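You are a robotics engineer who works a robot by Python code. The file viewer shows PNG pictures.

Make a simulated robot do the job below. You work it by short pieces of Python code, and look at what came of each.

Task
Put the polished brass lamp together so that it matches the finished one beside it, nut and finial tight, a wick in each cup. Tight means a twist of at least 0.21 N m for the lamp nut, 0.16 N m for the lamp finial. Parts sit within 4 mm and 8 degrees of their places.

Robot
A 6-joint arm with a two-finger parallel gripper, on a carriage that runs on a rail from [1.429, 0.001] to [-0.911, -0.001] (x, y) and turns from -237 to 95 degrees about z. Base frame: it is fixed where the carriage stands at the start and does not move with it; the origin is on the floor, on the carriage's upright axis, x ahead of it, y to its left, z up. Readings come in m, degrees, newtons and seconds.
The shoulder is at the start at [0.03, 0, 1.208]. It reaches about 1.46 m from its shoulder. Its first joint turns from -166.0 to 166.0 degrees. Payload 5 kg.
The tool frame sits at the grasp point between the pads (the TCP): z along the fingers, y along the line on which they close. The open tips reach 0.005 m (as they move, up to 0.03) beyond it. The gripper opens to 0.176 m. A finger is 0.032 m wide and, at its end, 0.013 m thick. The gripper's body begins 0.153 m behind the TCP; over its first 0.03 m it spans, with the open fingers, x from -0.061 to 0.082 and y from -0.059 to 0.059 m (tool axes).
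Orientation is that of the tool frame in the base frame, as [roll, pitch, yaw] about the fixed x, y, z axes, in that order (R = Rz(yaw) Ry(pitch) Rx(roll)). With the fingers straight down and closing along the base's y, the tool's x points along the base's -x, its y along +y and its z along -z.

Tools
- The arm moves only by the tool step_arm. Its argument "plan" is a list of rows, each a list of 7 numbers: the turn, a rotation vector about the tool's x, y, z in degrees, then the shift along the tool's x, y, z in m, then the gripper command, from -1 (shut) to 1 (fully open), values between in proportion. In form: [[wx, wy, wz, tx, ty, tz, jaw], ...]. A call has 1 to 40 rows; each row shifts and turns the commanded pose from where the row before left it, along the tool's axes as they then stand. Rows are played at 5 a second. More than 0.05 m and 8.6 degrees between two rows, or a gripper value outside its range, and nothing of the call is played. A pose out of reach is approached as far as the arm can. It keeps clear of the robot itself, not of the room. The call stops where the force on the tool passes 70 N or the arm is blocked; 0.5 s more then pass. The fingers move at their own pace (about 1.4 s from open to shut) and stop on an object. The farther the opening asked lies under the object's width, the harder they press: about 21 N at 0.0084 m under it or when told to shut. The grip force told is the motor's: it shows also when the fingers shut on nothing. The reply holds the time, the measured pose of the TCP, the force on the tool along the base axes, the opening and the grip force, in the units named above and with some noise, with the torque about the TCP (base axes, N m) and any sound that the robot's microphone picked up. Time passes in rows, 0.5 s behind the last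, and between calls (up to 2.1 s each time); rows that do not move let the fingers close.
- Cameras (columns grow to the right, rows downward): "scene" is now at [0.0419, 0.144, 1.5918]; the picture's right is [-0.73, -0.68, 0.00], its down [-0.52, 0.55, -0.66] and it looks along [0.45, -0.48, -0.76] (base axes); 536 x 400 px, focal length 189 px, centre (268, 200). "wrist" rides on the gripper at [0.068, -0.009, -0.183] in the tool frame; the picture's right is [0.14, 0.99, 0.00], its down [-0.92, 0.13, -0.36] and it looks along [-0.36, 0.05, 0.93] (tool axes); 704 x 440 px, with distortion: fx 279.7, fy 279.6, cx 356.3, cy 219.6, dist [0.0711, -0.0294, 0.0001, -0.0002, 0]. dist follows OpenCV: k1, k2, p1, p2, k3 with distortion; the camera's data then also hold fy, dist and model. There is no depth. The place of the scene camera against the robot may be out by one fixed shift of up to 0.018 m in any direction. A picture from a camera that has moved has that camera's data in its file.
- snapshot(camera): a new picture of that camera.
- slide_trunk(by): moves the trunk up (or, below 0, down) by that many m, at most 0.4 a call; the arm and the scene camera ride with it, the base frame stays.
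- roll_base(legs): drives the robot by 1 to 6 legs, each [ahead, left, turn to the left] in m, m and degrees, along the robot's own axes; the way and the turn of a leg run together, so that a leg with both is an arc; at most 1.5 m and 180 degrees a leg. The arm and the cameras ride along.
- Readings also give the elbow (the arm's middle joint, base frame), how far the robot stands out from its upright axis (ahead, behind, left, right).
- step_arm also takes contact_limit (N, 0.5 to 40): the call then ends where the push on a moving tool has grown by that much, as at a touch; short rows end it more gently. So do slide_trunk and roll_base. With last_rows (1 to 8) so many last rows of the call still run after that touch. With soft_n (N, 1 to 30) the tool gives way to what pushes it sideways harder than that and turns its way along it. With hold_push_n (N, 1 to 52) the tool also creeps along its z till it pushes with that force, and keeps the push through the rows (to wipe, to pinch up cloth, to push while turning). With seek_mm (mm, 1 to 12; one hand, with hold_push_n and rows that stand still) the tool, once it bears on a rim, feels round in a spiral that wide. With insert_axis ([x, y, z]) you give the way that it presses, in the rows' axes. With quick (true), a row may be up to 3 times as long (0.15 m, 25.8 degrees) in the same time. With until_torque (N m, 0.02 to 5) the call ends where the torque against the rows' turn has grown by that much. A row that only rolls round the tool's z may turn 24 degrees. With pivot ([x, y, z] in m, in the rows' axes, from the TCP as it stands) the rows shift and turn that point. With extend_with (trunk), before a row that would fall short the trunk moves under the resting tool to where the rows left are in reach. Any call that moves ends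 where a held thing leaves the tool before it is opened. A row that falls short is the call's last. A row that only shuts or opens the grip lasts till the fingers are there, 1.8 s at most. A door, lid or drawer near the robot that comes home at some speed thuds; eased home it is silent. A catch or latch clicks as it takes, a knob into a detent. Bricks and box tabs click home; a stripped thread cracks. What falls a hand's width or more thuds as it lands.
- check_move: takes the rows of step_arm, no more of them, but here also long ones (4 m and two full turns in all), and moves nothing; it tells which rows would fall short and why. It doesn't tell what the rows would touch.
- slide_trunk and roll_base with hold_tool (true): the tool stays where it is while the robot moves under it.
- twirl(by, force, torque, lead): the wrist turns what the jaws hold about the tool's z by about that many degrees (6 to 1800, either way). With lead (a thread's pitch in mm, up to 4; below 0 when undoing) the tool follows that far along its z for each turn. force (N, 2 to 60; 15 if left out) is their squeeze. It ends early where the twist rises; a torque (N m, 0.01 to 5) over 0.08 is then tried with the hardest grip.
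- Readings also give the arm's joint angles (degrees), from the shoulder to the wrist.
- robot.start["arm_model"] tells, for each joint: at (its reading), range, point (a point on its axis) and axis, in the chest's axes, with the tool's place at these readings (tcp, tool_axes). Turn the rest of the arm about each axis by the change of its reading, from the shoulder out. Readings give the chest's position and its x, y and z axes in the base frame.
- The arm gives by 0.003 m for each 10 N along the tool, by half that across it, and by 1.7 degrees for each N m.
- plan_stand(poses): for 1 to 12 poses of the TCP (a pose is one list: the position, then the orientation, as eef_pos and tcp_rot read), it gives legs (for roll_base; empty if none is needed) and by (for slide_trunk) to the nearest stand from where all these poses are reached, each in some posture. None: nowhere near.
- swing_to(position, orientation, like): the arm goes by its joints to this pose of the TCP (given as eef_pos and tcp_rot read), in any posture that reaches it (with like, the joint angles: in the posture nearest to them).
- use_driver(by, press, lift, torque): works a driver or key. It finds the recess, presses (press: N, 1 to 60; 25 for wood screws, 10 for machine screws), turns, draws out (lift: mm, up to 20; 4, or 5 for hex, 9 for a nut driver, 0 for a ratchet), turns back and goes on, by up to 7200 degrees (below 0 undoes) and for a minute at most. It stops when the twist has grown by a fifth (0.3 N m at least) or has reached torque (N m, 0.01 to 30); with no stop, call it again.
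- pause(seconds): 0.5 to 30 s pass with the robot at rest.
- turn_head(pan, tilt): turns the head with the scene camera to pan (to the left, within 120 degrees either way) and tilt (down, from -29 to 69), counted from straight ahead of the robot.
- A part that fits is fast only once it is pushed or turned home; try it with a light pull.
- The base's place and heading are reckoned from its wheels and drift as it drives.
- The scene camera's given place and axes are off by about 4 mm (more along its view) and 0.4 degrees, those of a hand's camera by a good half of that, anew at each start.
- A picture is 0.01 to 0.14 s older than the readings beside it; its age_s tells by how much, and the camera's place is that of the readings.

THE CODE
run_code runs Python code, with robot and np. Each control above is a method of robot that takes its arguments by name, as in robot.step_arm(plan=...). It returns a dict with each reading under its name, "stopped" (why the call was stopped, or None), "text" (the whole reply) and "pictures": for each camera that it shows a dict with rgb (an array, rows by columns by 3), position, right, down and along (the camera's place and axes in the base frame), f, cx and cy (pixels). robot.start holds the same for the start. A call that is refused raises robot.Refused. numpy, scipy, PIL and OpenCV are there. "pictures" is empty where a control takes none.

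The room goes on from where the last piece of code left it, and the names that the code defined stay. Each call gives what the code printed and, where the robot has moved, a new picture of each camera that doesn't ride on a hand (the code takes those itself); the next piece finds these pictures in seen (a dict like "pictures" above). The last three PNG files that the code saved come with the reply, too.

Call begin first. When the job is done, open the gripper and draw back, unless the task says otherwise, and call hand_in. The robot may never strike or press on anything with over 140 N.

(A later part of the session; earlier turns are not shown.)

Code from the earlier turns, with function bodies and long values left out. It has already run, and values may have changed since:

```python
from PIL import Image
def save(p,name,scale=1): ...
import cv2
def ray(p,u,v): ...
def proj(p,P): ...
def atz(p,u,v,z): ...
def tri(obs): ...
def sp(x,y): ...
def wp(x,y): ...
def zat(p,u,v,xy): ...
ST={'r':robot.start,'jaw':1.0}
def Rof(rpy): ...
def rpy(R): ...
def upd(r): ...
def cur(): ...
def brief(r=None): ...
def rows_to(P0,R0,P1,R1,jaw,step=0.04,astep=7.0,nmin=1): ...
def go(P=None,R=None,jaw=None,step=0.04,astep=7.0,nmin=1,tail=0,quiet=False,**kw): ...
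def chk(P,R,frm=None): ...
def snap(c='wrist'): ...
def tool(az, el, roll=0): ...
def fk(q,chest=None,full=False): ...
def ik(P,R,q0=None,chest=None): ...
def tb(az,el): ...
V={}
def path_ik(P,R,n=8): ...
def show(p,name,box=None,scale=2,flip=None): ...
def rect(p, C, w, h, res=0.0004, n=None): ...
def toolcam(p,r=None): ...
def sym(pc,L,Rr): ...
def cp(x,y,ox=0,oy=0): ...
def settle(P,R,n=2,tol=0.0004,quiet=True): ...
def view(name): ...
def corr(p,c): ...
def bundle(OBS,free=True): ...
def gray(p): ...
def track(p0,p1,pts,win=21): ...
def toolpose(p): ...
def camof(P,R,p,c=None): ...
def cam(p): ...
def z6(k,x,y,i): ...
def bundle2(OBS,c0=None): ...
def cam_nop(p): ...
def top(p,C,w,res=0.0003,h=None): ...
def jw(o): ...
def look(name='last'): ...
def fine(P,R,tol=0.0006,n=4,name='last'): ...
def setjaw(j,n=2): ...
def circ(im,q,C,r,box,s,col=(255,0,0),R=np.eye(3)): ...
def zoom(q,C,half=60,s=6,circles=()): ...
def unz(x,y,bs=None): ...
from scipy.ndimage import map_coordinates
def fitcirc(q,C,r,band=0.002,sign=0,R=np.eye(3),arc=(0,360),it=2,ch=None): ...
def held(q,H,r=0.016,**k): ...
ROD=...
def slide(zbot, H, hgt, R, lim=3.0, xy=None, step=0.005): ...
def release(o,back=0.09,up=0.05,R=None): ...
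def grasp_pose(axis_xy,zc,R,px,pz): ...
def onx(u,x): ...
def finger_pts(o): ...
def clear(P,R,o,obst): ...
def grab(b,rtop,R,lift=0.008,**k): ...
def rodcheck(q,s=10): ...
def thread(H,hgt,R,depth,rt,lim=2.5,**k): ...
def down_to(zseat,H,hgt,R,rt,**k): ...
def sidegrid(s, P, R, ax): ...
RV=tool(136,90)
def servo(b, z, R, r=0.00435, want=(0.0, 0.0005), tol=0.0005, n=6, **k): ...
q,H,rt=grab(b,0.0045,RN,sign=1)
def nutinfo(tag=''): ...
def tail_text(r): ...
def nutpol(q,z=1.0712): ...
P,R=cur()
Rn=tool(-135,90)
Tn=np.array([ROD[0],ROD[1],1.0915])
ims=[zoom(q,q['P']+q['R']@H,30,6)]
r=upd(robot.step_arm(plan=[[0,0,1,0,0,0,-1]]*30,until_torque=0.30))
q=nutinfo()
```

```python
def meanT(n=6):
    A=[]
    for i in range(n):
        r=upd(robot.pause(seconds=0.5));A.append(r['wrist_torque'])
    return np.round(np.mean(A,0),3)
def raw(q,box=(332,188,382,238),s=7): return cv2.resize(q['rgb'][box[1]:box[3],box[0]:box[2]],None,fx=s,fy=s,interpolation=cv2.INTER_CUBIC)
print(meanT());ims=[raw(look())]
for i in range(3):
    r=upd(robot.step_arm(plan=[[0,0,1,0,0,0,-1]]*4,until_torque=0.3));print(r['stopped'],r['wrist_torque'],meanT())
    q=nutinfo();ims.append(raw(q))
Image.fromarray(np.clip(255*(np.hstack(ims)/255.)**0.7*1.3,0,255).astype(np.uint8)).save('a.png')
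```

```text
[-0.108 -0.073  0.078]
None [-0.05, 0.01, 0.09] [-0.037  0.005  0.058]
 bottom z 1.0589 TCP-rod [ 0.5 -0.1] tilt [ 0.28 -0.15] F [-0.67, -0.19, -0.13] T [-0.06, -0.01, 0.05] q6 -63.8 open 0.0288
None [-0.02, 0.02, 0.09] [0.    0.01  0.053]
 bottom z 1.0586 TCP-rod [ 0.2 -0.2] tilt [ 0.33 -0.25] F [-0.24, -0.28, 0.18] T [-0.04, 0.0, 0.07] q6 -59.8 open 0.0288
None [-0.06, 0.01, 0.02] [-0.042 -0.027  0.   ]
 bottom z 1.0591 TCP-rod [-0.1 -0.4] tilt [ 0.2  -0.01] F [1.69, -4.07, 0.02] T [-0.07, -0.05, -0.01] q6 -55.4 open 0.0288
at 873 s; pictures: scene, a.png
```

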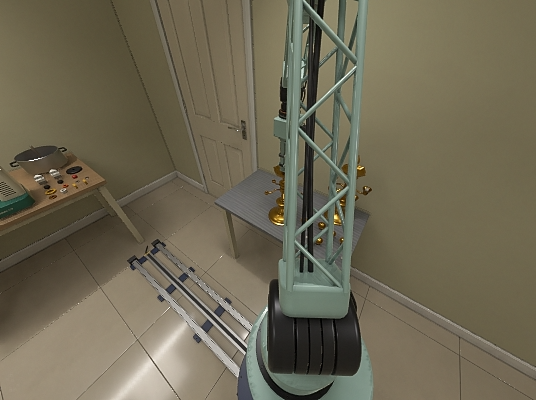

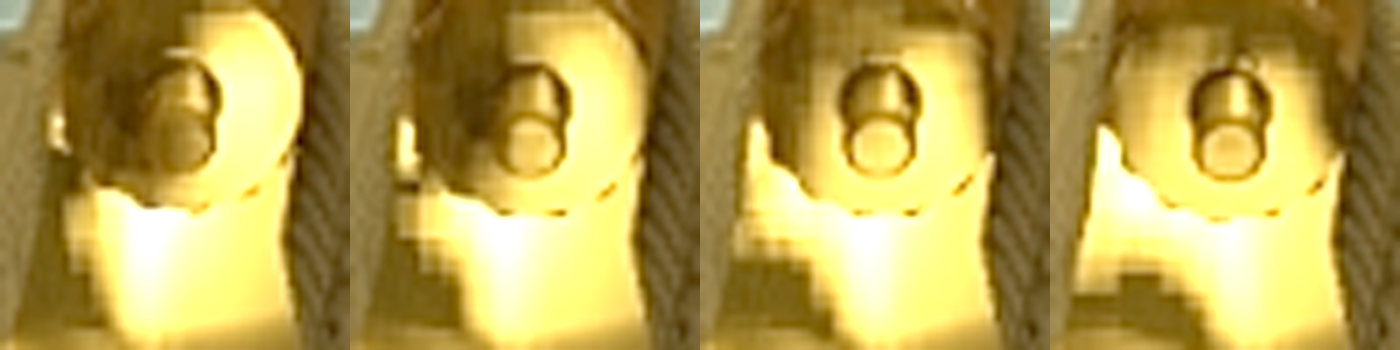

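```python
setjaw(jw(0.038),2)
P,R=cur();az=np.degrees(np.arctan2(R[1,0],R[0,0]));Rn=tool(az,90)
q=fine([ROD[0],ROD[1],1.0918],Rn,tol=0.0006,n=4);ims=[raw(q)]
r=upd(robot.twirl(by=120,force=60,lead=0.3,torque=0.28));tail_text(r);print(r['joint angles'])
ST['jaw']=jw(r['opening'])
q=nutinfo();ims.append(raw(q))
Image.fromarray(np.hstack([np.vstack(ims),top(q,[*ROD[:2],1.063],0.21,0.0003)])).save('a.png')
```

```text
pos [0.53, -0.5896, 1.0911] rot [180.0, 0.2, 179.9] F [0.3, 0.6, 1.3] T [0.0, -0.02, 0.02] open 0.0378 grip 0.0 J [56.3, 30.5, 0.0, 107.7, 0.1, 41.7, -55.4] stop None 
fine err mm [-0.1 -0.4 -0.1] deg 0.21 tries 0
contact_force: [-0.2, -0.5, 0.3]|mean force: [-0.09, -0.01, 0.17]|wrist_torque: [-0.02, 0.01, 0.01]|opening: 0.0435|grip_force: 0.0|fingers rolled: 120.0|strokes: 3
[56.4, 30.4, 0.0, 108.0, 0.2, 41.2, 34.3]
 bottom z 1.0587 TCP-rod [-1.3 -1.7] tilt [ 0.36 -0.3 ] F [-0.03, 0.26, -0.01] T [-0.01, -0.02, 0.02] q6 34.3 open 0.0435
at 892 s; pictures: scene, a.png
```

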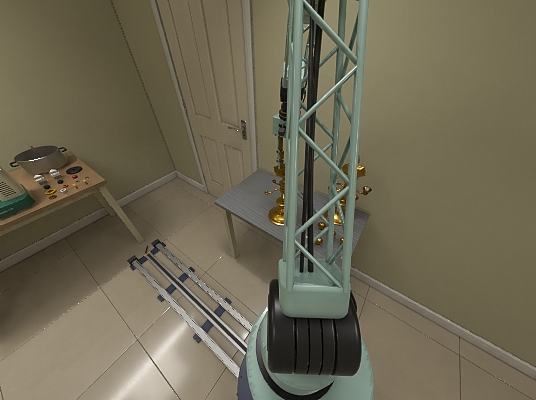

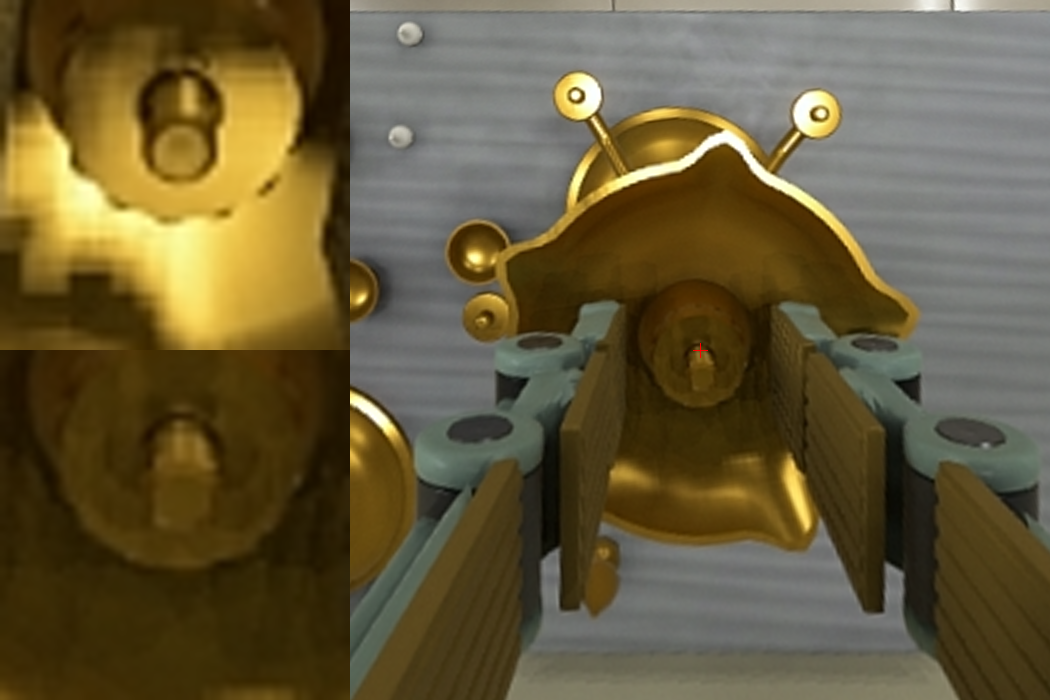

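```python
Rn=tool(170,90)
go([ROD[0],ROD[1],1.093],Rn,quiet=True,jaw=jw(0.04))
q=fine([ROD[0],ROD[1],1.0925],Rn,tol=0.0006,n=5)
def yaws(q):
    # headings of the dish's spouts from the outline
    t=np.radians(np.arange(0,360,0.5));C=np.array([*ROD[:2],1.0625])
    u=proj(q,C+0.0625*np.stack([np.cos(t),np.sin(t),0*t],1));img=q['rgb'].astype(float)
    g=map_coordinates((img[...,0]-img[...,2])/(img.sum(2)+20),[u[:,1],u[:,0]],order=1)
    m=g>0.12;out=[];i=0
    from scipy.ndimage import label
    L,n=label(m)
    for k in range(1,n+1):
        a=np.degrees(t[L==k])
        if 5<len(a)*0.5<22: out.append(round(a.mean()%72,1))
    return out
print('dish',yaws(q))
setjaw(-1,3);nutinfo('closed')
for lim in(0.16,0.19,0.22,0.25):
    j0=ST['r']['joint angles'][6];T0_=meanT(3)
    r=upd(robot.step_arm(plan=[[0,0,1,0,0,0,-1]]*8,until_torque=lim));print(lim,'start T',T0_[2],'->',r['stopped'],'turned',round(r['joint angles'][6]-j0,1),r['wrist_torque'],r['contact_force'])
    if not r['stopped']: break
q=nutinfo();print('dish',yaws(q))
```

```text
fine err mm [ 0.1 -0.6 -0.1] deg 0.35 tries 1
dish [np.float64(10.8), np.float64(15.0), np.float64(10.2), np.float64(27.0), np.float64(6.8), np.float64(28.8)]
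pos [0.5296, -0.5901, 1.0917] rot [-179.8, 0.2, 170.2] F [0.4, 0.3, -0.3] T [-0.03, -0.01, 0.0] open 0.0287 grip 20.2 J [56.3, 30.3, 0.0, 107.9, 0.0, 41.5, -45.8] stop None 
closed bottom z 1.0592 TCP-rod [-0.3 -0.4] tilt [ 0.24 -0.22] F [0.38, 0.77, 0.07] T [0.01, 0.01, 0.03] q6 -45.8 open 0.0287
0.16 start T 0.047 -> stopped in row 3: the torque grew by the amount asked; the commanded pose is now the measured one turned 0.5 [-0.03, 0.02, -0.07] [-0.8, -0.4, 0.5]
0.19 start T -0.063 -> stopped in row 3: the torque grew by the amount asked; the commanded pose is now the measured one turned 0.5 [-0.03, -0.02, -0.03] [-0.7, 0.0, -0.6]
0.22 start T -0.023 -> None turned 7.4 [0.01, 0.0, 0.16] [0.4, 0.9, 0.2]
 bottom z 1.0593 TCP-rod [ 0.  -0.7] tilt [ 0.17 -0.19] F [0.39, -0.2, 0.1] T [-0.02, 0.0, 0.1] q6 -37.3 open 0.0287
dish [np.float64(9.5), np.float64(10.2), np.float64(26.0), np.float64(7.5), np.float64(28.5)]
at 908 s; pictures: scene
```

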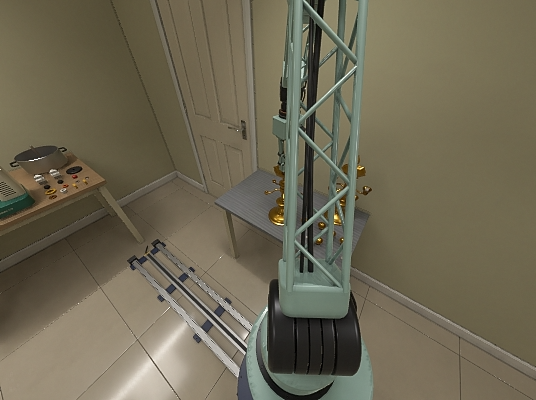

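```python
q=look();z0=q['P'][2]
for i in range(5):
    r=upd(robot.step_arm(plan=[[0,0,0,0,0,-0.0005,-1]]*3+[[0,0,0,0,0,0,-1]]*2))
    print(round((r['eef_pos'][2]-z0)*1e3,1),r['contact_force'],r.get('mean force'),r['opening'],r['grip_force'],r['stopped'])
for i in range(3):
    r=upd(robot.pause(seconds=1));print(r['mean force'])
q=look();Image.fromarray(zoom(q,[*ROD[:2],1.07],50,7,[(ROD,0.0029)])).save('a.png')
```

```text
-0.2 [-0.4, 0.4, -4.1] [-0.27, -0.18, -0.58] 0.0287 21.2 None
0.2 [-0.8, 0.2, -7.6] [-0.92, -0.11, -7.77] 0.0287 20.5 None
8.1 [-1.1, 0.1, 2.9] [-1.56, 0.3, 2.41] 0.0071 20.0 None
8.1 [1.7, -2.2, 2.0] [1.26, -1.93, 2.33] 0.0071 20.1 None
8.1 [2.1, -2.0, -0.2] [1.87, -2.58, -0.37] 0.0071 20.5 None
[1.76, -2.76, -0.4]
[1.66, -2.51, -0.25]
[1.8, -2.4, -0.34]
at 918 s; pictures: scene, a.png
```

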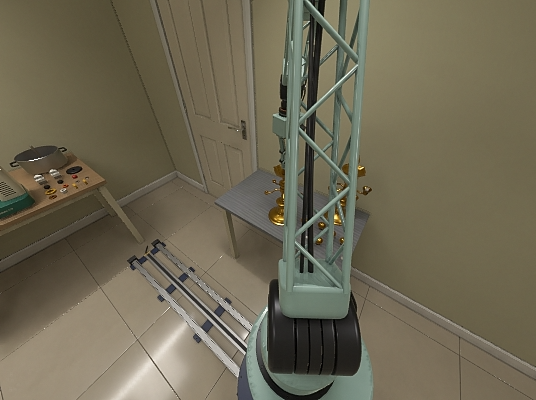

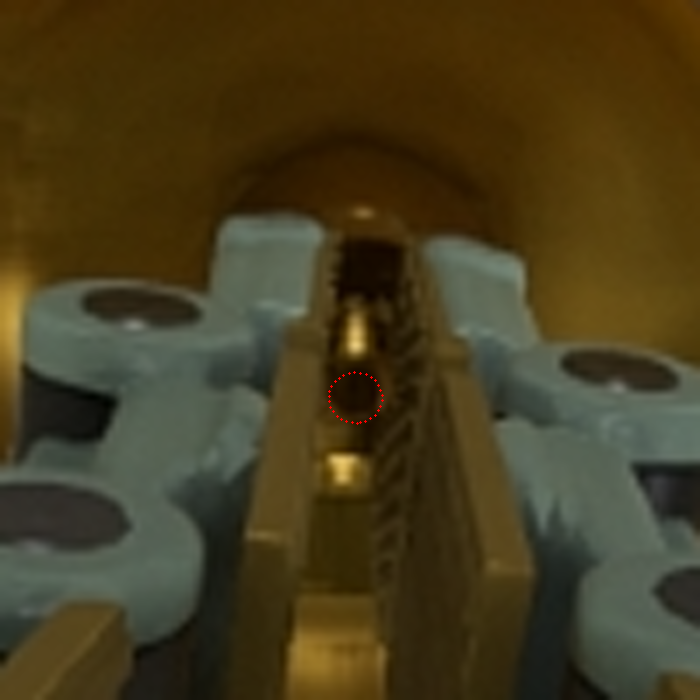

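```python
setjaw(jw(0.038),2)
Rn=tool(170,90)
q=fine([ROD[0],ROD[1],1.102],Rn,tol=0.001,n=2)
for lim in(0.09,0.07,0.05,0.04,0.03):
    res=[]
    for s in(1,-1):
        r=upd(robot.step_arm(plan=[[0,0,s,0,0,0,ST['jaw']]]*5,until_torque=lim));res.append((r['stopped'] or '-')[:17])
    print('free air',lim,res)
print(meanT(6))
```

```text
pos [0.53, -0.5899, 1.0992] rot [-179.8, 0.3, 161.6] F [-0.5, 0.1, -0.1] T [0.02, 0.02, 0.0] open 0.0381 grip 0.0 J [56.3, 29.9, 0.0, 107.6, 0.1, 42.1, -37.2] stop None 
fine err mm [-0.5 -0.3 -0.9] deg 0.18 tries 1
free air 0.09 ['-', '-']
free air 0.07 ['-', '-']
free air 0.05 ['-', '-']
free air 0.04 ['-', '-']
free air 0.03 ['-', '-']
[-0.008  0.01   0.007]
at 938 s; pictures: scene
```

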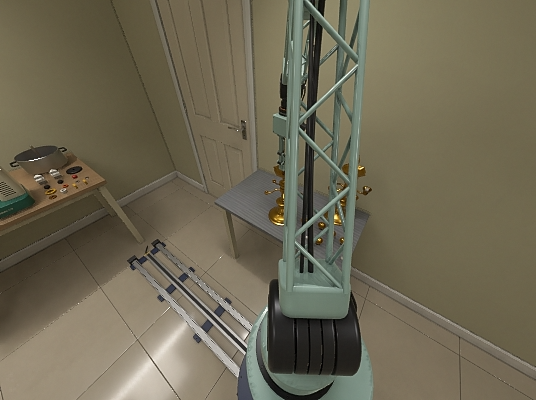

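```python
def regrip(z=1.0903,az=170):
    setjaw_q(jw(0.038));Rn=tool(az,90)
    go([ROD[0],ROD[1],z],Rn,step=0.003,quiet=True,contact_limit=3)
    fine([ROD[0],ROD[1],z],Rn,tol=0.0006,n=4);setjaw_q(-1,3)
def setjaw_q(j,n=2):
    ST['jaw']=j;return upd(robot.step_arm(plan=[[0,0,0,0,0,0,j]]*n))
def probe(lim,rate=1,n=5,**k):
    j0=ST['r']['joint angles'][6]
    r=upd(robot.step_arm(plan=[[0,0,rate,0,0,0,ST['jaw']]]*n,until_torque=lim,**k))
    print('limit',lim,'rate',rate,'->',(r['stopped'] or 'no stop')[:18],'turned',round(r['joint angles'][6]-j0,1),'T',r['wrist_torque'][2],'F',r['contact_force'],'z',r['eef_pos'][2],'open',r['opening'],[l for l in r['text'].split('\n') if 'sound' in l.lower()]);return r
for lim,rate,n in((0.20,1,5),(0.22,1,5),(0.24,1,5),(0.24,3,3)):
    regrip();probe(lim,rate,n)
```

```text
fine err mm [-0.2  0.2  0.2] deg 0.24 tries 2
limit 0.2 rate 1 -> stopped in row 3:  turned 0.9 T -0.03 F [-0.3, -1.3, -0.8] z 1.0914 open 0.0288 []
fine err mm [0.2 0.3 0.7] deg 0.19 tries 2
limit 0.22 rate 1 -> stopped in row 3:  turned 0.6 T -0.06 F [-0.1, -0.6, -0.8] z 1.091 open 0.029 []
fine err mm [0.1 0.2 0.6] deg 0.26 tries 0
limit 0.24 rate 1 -> stopped in row 3:  turned 1.5 T -0.05 F [0.4, 0.1, -0.2] z 1.0897 open 0.0288 []
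fine err mm [ 0.7 -0.   0.1] deg 0.16 tries 4
limit 0.24 rate 3 -> no stop turned 8.5 T 0.16 F [0.0, 0.1, 0.1] z 1.0905 open 0.0289 []
at 962 s; pictures: scene
```

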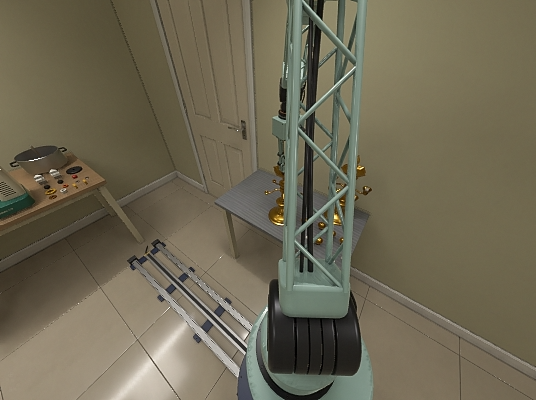

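```python
for lim,rate,n in((0.23,0.2,30),(0.25,0.2,30),(0.26,0.3,20)):
    regrip(1.0908);r=probe(lim,rate,n)
    if not r['stopped']: break
setjaw_q(jw(0.04));P,_=cur();go(P+[0,0,0.03],step=0.005,contact_limit=3.5,quiet=True)
go([P[0]+0.02,P[1]-0.02,1.17],RV,jaw=1,quiet=True,tail=3);q=look('after_nut')
Image.fromarray(np.hstack([top(q,[*ROD[:2],1.0625],0.18,0.00025),top(q,[*ROD[:2],0.9365],0.27,0.000375)])).save('a.png')
```

```text
fine err mm [-0.1 -0.7  0.2] deg 0.15 tries 4
limit 0.23 rate 0.2 -> stopped in row 24: turned 3.7 T -0.01 F [0.4, 0.1, 0.7] z 1.0912 open 0.0287 []
fine err mm [0.6 0.1 0.3] deg 0.16 tries 0
limit 0.25 rate 0.2 -> no stop turned 5.4 T 0.13 F [-0.9, -4.1, 0.5] z 1.0912 open 0.0288 []
at 996 s; pictures: scene, a.png
```

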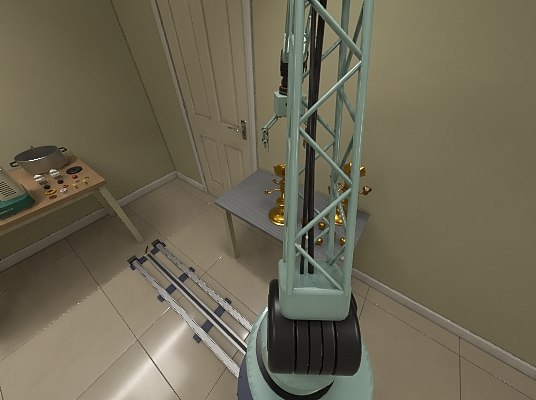

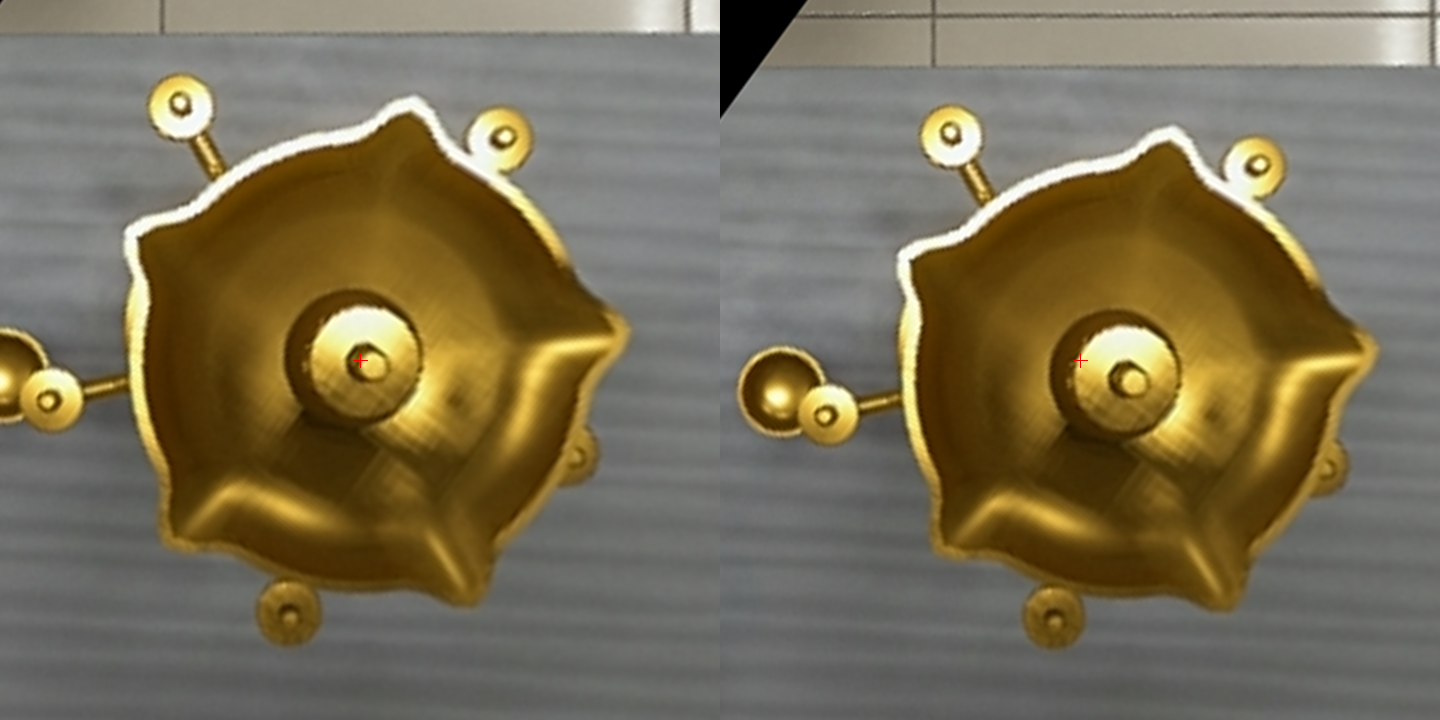

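```python
go([ROD[0],ROD[1],1.125],tool(181,90),jaw=jw(0.04),quiet=True,tail=2);q=look()
ims=[]
for k in range(3):
    regrip(1.0908,181);a=raw(look(),(332,180,382,230))
    r=probe(0.245,0.3,25)
    ims.append(np.vstack([a,raw(look(),(332,180,382,230))]))
Image.fromarray(np.clip(255*(np.hstack(ims)/255.)**0.8*1.1,0,255).astype(np.uint8)).save('a.png')
```

```text
fine err mm [ 0.5  0.1 -0.1] deg 0.44 tries 4
limit 0.245 rate 0.3 -> no stop turned 7.7 T 0.05 F [-1.2, -2.8, 1.6] z 1.0909 open 0.0287 []
fine err mm [-0.1  0.4 -0.5] deg 0.31 tries 3
limit 0.245 rate 0.3 -> no stop turned 7.9 T 0.13 F [2.2, -7.8, 0.0] z 1.0894 open 0.0287 []
fine err mm [-0.1  1.8 -1.1] deg 0.35 tries 4
limit 0.245 rate 0.3 -> no stop turned 7.8 T 0.08 F [-0.3, -3.0, 0.0] z 1.0909 open 0.0291 []
at 1049 s; pictures: scene, a.png
```

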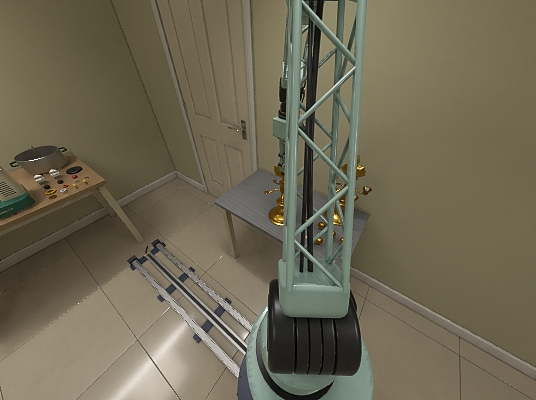

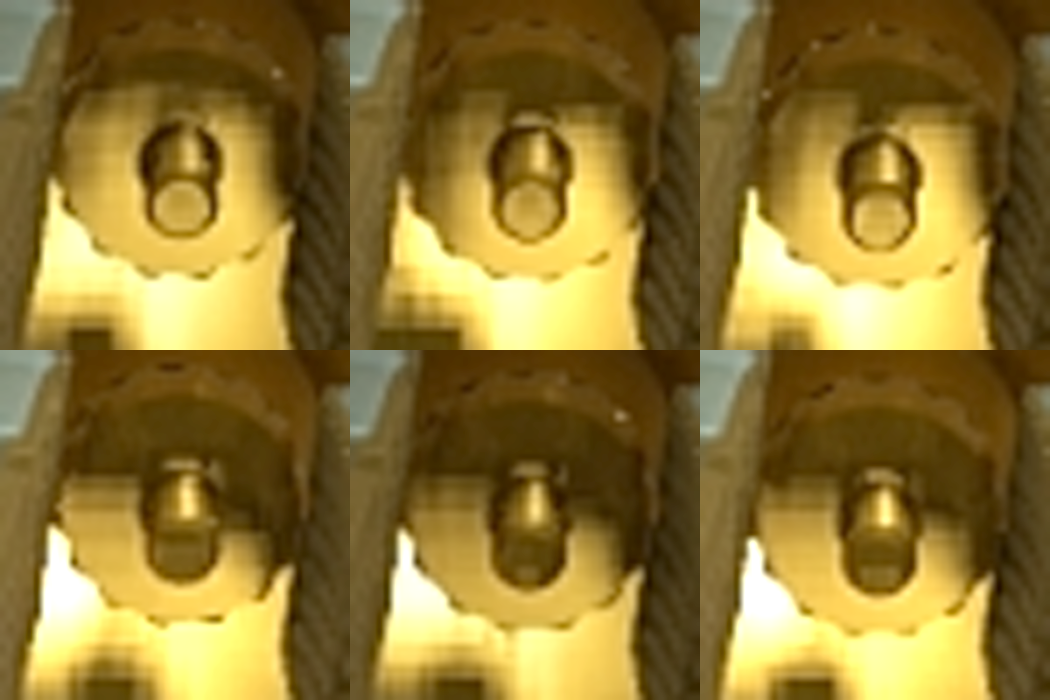

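```python
setjaw_q(jw(0.04));P,_=cur();go(P+[0,0,0.03],step=0.005,contact_limit=3.5,quiet=True)
go([P[0]+0.02,P[1]-0.02,1.17],RV,jaw=1,quiet=True,tail=3);q=look('after_nut2')
def dish_yaw(q,zc=1.0625):
    t=np.radians(np.arange(0,360,0.25));img=q['rgb'].astype(float);S=(img[...,0]-img[...,2])/(img.sum(2)+20);out=[]
    from scipy.ndimage import label
    u=proj(q,np.array([*ROD[:2],zc])+0.0628*np.stack([np.cos(t),np.sin(t),0*t],1))
    g=map_coordinates(S,[u[:,1],u[:,0]],order=1);b_=map_coordinates(img.min(2),[u[:,1],u[:,0]],order=1)
    L,n=label((g>0.08)|(b_>200))
    for k in range(1,n+1):
        a=np.degrees(t[L==k])
        if 4<len(a)*0.25<14: out.append(round(float(a.mean()%72),1))
    return out
def peg_fit(q,a0,z=0.9365):
    out=[]
    for k in range(5):
        a=np.radians(a0+72*k);C=np.array([ROD[0]+0.096*np.cos(a),ROD[1]+0.096*np.sin(a),z])
        c=fitcirc(q,C,0.012,band=0.004,ch=[-1,0,1],sign=1,it=3);d=c[0][:2]-ROD[:2]
        out.append((round(float(np.degrees(np.arctan2(d[1],d[0]))%72),1),round(float(np.linalg.norm(d)),4),c[1],c[2]))
    return out
print(dish_yaw(q),dish_yaw(V['after_nutc']));print(peg_fit(q,48));print(peg_fit(V['after_dishc'],52.5))
Image.fromarray(np.hstack([top(q,[*ROD[:2],1.0625],0.18,0.00025),top(q,[*ROD[:2],0.9365],0.27,0.000375)])).save('a.png')
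```

```text
[5.9, 51.9, 59.9, 2.1, 9.2, 53.2, 71.8, 4.4, 40.4, 47.4] [54.2, 61.8, 6.4, 54.9, 41.9, 47.9]
[(47.5, 0.0962, 0.01206, 0.19), (47.0, 0.0964, 0.01233, 0.1), (46.5, 0.0969, 0.01174, 0.23), (46.8, 0.0966, 0.01142, 0.09), (47.2, 0.096, 0.01155, 0.16)]
[(53.2, 0.097, 0.012, 0.11), (52.3, 0.0966, 0.01235, 0.1), (52.3, 0.0967, 0.01147, 0.18), (52.7, 0.0962, 0.01151, 0.07), (52.9, 0.0959, 0.01223, 0.22)]
at 1054 s; pictures: scene, a.png
```

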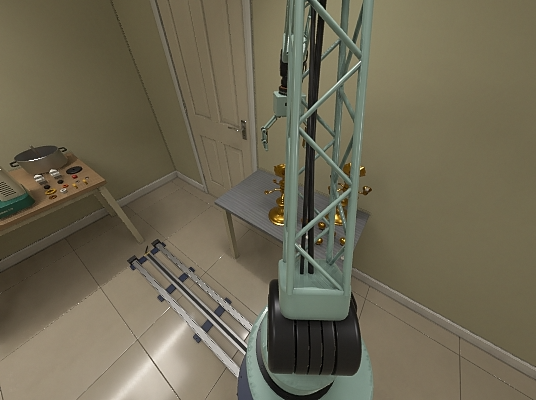

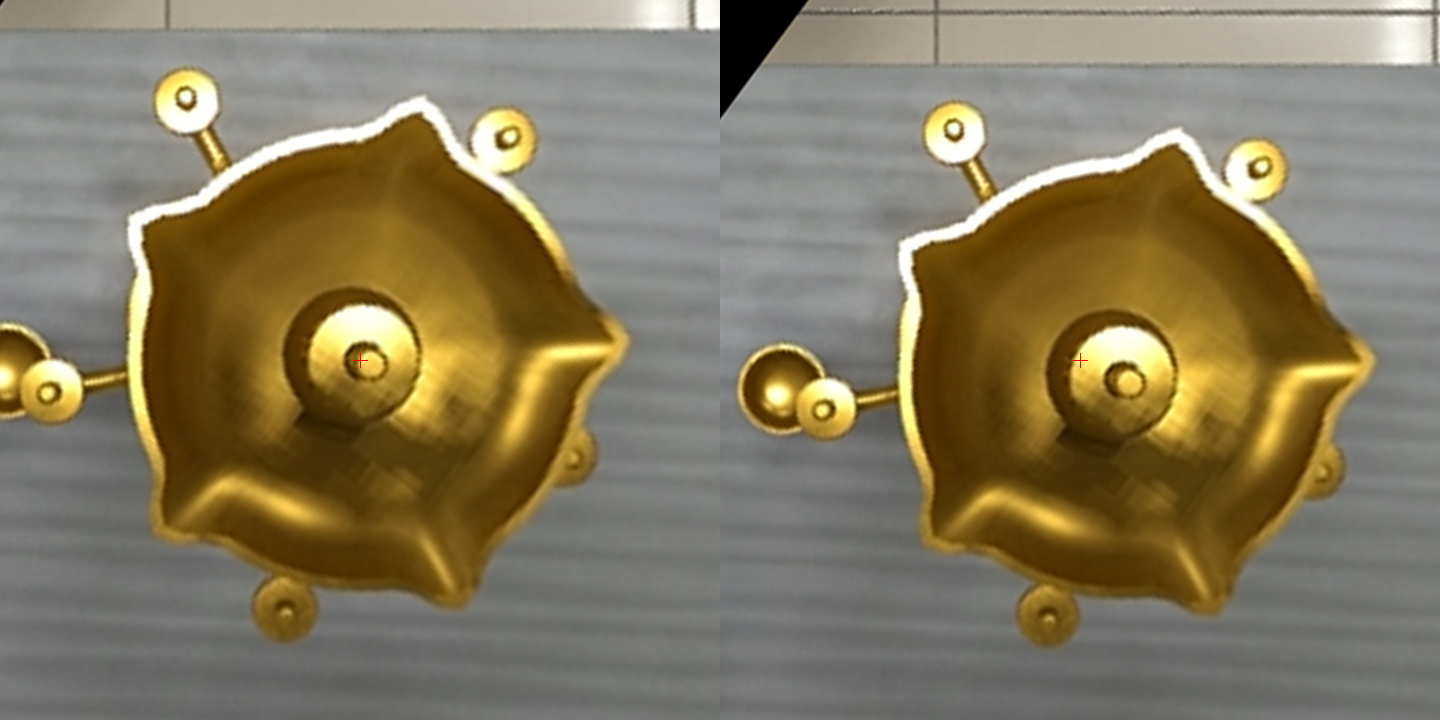

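```python
def dish_grip(yaw):
    az=yaw+108
    while az<100: az+=72
    while az>172: az-=72
    Rd=tool(az,90);G=np.array([ROD[0],ROD[1],1.069])+Rd[:,0]*0.008
    go(G+[0,0,0.045],Rd,jaw=jw(0.14),quiet=True,tail=1);fine(G+[0,0,0.04],Rd,tol=0.001,n=2)
    r=go(G,Rd,step=0.004,contact_limit=3,quiet=True);print(r['stopped'])
    q=fine(G,Rd,tol=0.0006,n=4);setjaw_q(jw(0.128));setjaw(-1,3);return Rd
Rd=dish_grip(4.5);qa=look();print(ST['r']['mean force'],meanT(3))
for lim in(0.06,0.12,0.18):
    r=probe(lim,0.3,12,pivot=[-0.008,0,0])
    if not r['stopped']: break
qb=look()
Image.fromarray(np.hstack([top(qa,[*ROD[:2],1.0625],0.18,0.00025),top(qb,[*ROD[:2],1.0625],0.18,0.00025)])).save('a.png')
```

```text
fine err mm [-0.9 -0.6 -0.3] deg 0.3 tries 2
None
fine err mm [ 0.1  0.3 -0.9] deg 0.37 tries 1
pos [0.5266, -0.5823, 1.0682] rot [179.9, -0.4, 112.5] F [-3.8, -3.3, 0.9] T [0.03, 0.02, 0.01] open 0.1243 grip 20.4 J [56.2, 31.5, 0.0, 109.3, 0.0, 39.5, 12.0] stop None 
[-3.15, -1.71, -0.07] [-0.007 -0.013 -0.037]
limit 0.06 rate 0.3 -> stopped in row 3:  turned 0.1 T -0.02 F [-0.8, -1.3, -0.2] z 1.0682 open 0.1243 []
limit 0.12 rate 0.3 -> stopped in row 3:  turned 0.1 T -0.01 F [0.8, 0.7, -0.7] z 1.0682 open 0.1243 []
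limit 0.18 rate 0.3 -> stopped in row 3:  turned 0.1 T -0.01 F [-0.8, -0.1, 0.3] z 1.0682 open 0.1243 []
at 1069 s; pictures: scene, a.png
```

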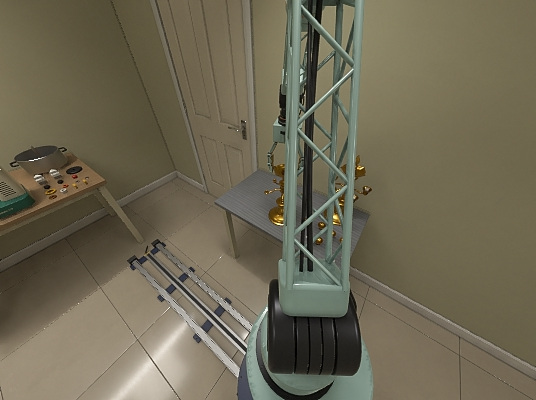

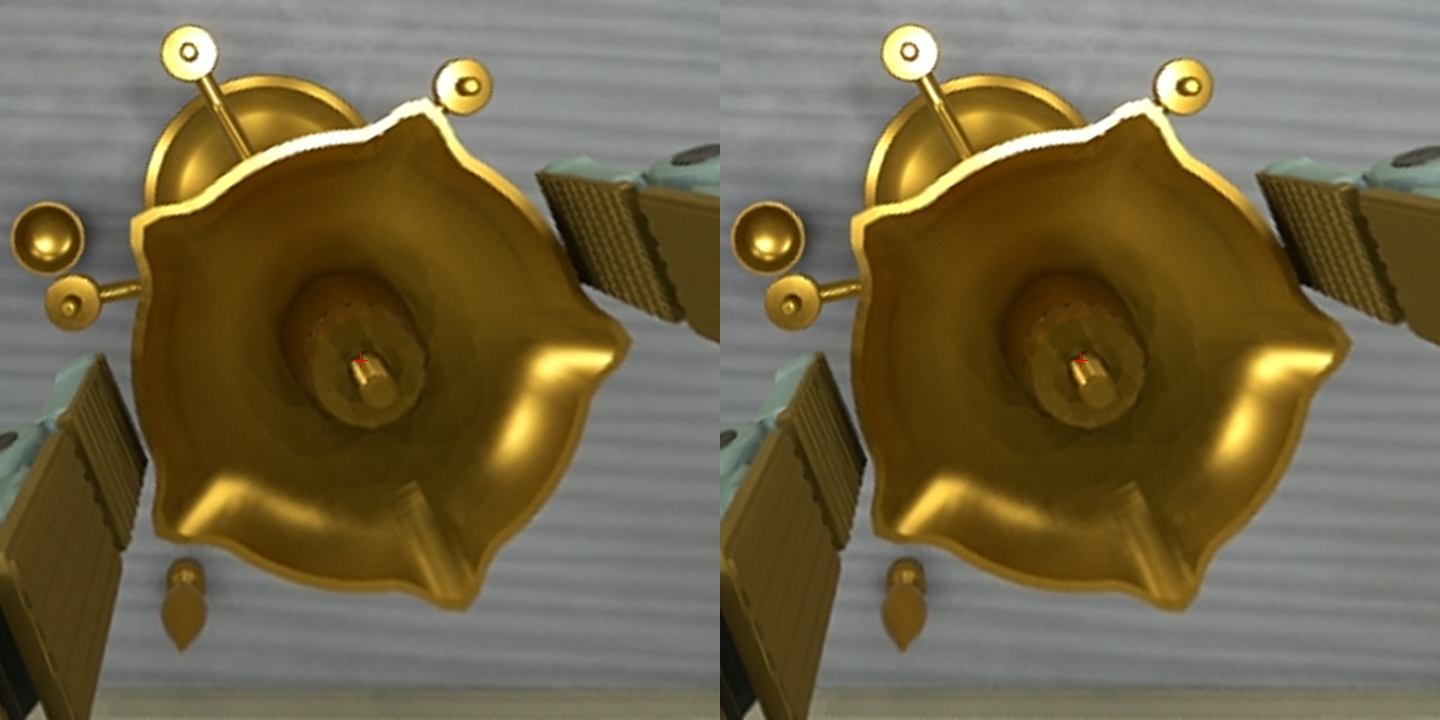

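```python
for lim in(0.24,0.27,0.30):
    r=probe(lim,0.2,20,pivot=[-0.008,0,0])
    if not r['stopped']: break
qb=look()
def br(a,g=0.7): return np.clip(255*(a/255.)**g*1.2,0,255).astype(np.uint8)
Image.fromarray(np.vstack([np.hstack([top(x,[*ROD[:2],1.0625],0.18,0.0003) for x in(qa,qb)]),br(np.hstack([top(x,[*ROD[:2],1.0703],0.042,0.00007)[:600,:600] for x in(qa,qb)]))])).save('a.png')
print(peg_fit(qa,47)[:3],peg_fit(qb,47)[:3])
```

```text
limit 0.24 rate 0.2 -> stopped in row 11: turned 1.3 T -0.01 F [-0.2, -0.5, 0.8] z 1.0682 open 0.1243 []
limit 0.27 rate 0.2 -> stopped in row 9:  turned 0.9 T -0.05 F [-0.2, -1.1, -0.5] z 1.0682 open 0.1243 []
limit 0.3 rate 0.2 -> stopped in row 8:  turned 0.6 T -0.02 F [0.9, -0.1, 0.4] z 1.0682 open 0.1243 []
[(47.3, 0.0976, 0.01159, 0.21), (46.3, 0.097, 0.01188, 0.1), (46.5, 0.096, 0.01147, 0.11)] [(46.8, 0.0966, 0.01217, 0.25), (45.4, 0.0975, 0.01185, 0.16), (45.2, 0.0966, 0.01146, 0.1)]
at 1079 s; pictures: scene, a.png
```

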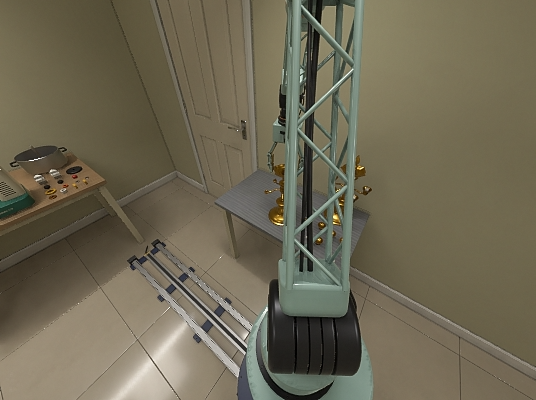

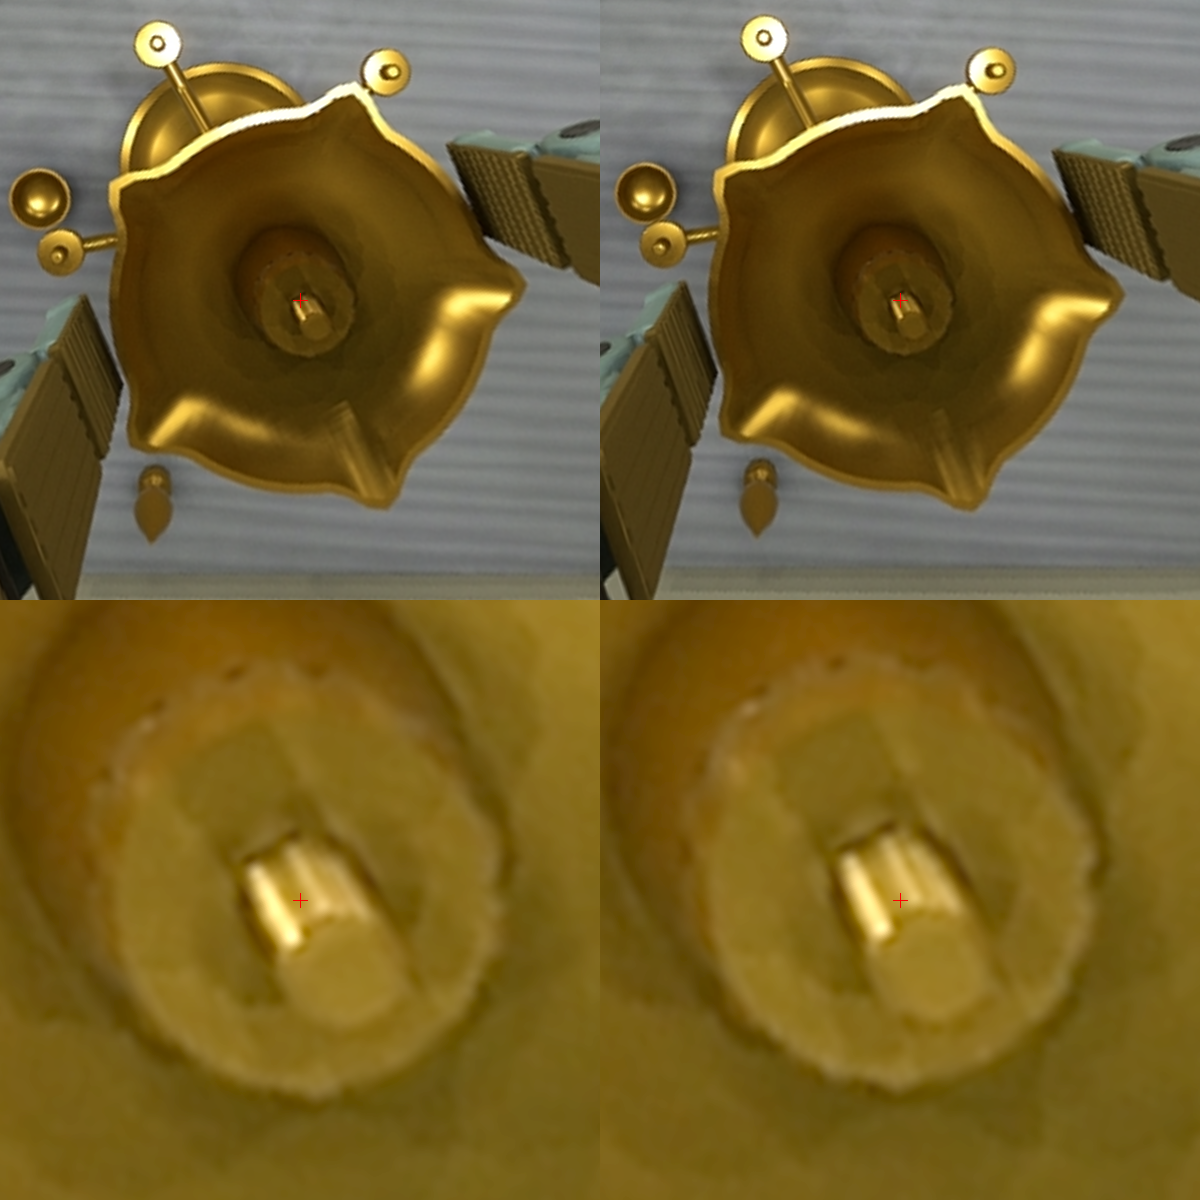

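```python
print(meanT(3))
for k in range(4):
    r=probe(0.45,-0.5,10,pivot=[-0.008,0,0])
    if r['stopped']: break
qc=look();print(peg_fit(qc,52)[:3])
Image.fromarray(np.vstack([np.hstack([top(x,[*ROD[:2],1.0625],0.18,0.0003) for x in(qb,qc)]),br(np.hstack([top(x,[*ROD[:2],1.0703],0.042,0.00007)[:600,:600] for x in(qb,qc)]))])).save('a.png')
```

```text
[ 0.007 -0.01  -0.03 ]
limit 0.45 rate -0.5 -> stopped in row 4:  turned -0.6 T 0.08 F [-0.5, 0.4, -0.4] z 1.0682 open 0.1243 []
[(47.1, 0.0963, 0.01207, 0.24), (52.1, 0.096, 0.01174, 1.09), (52.9, 0.0985, 0.01296, 0.94)]
at 1082 s; pictures: scene, a.png
```

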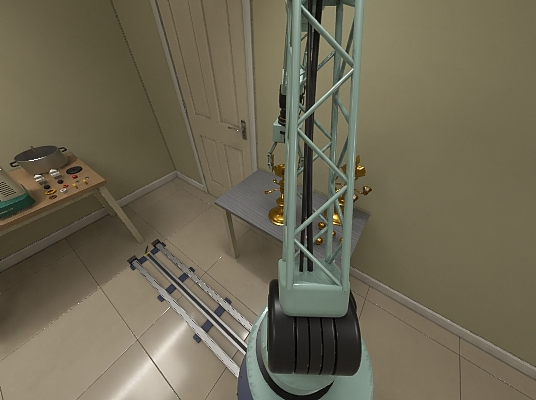

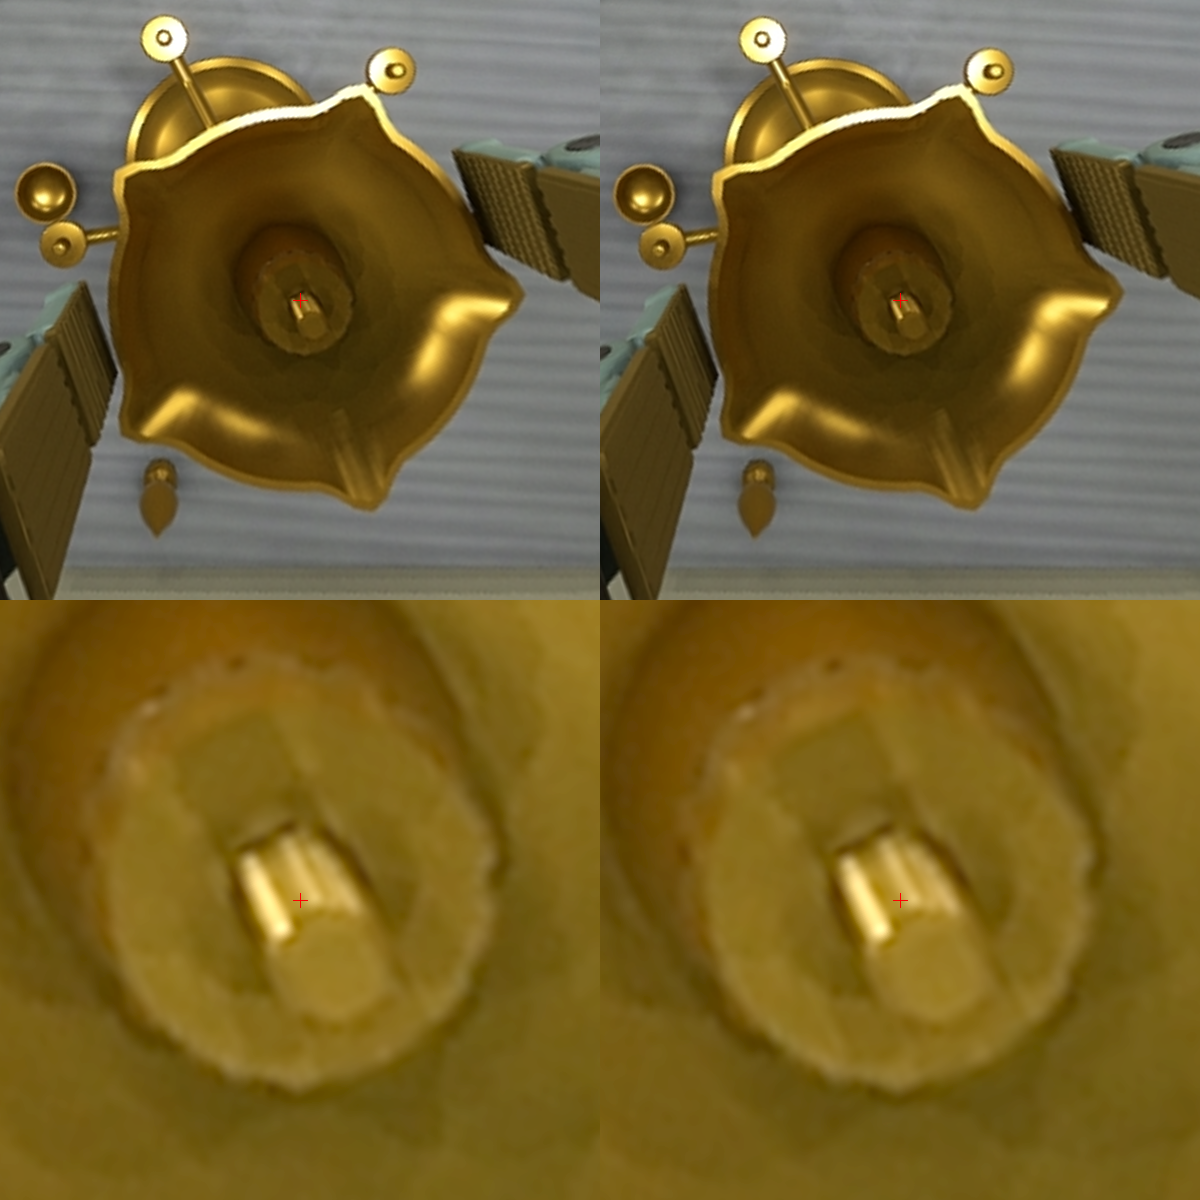

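```python
PV=[-0.008,0,0];jstart=ST['r']['joint angles'][6]
for k in range(4):
    r=probe(0.45,-0.22,22,pivot=PV)
    r2=probe(0.40,-1.0,4,pivot=PV)
    print('   total back',round(jstart-ST['r']['joint angles'][6],1))
    if not r2['stopped']: break
qc=look();print(peg_fit(qc,51)[:3])
Image.fromarray(np.vstack([np.hstack([top(x,[*ROD[:2],1.0625],0.18,0.0003) for x in(qb,qc)]),br(np.hstack([top(x,[*ROD[:2],1.0703],0.042,0.00007)[:600,:600] for x in(qb,qc)]))])).save('a.png')
```

```text
limit 0.45 rate -0.22 -> no stop turned -4.2 T -0.19 F [-1.0, 0.4, 0.2] z 1.0682 open 0.1243 []
limit 0.4 rate -1.0 -> stopped in row 3:  turned -1.1 T 0.21 F [-0.5, -0.6, -0.2] z 1.0682 open 0.1243 []
   total back 5.3
limit 0.45 rate -0.22 -> no stop turned -3.7 T -0.4 F [0.1, -0.1, -0.5] z 1.0689 open 0.1243 []
limit 0.4 rate -1.0 -> no stop turned -3.4 T -0.61 F [-0.8, -0.3, 0.0] z 1.0689 open 0.1243 []
   total back 12.4
[(50.9, 0.098, 0.01158, 0.15), (49.4, 0.0974, 0.01221, 0.18), (49.3, 0.0962, 0.01153, 0.09)]
at 1100 s; pictures: scene, a.png
```

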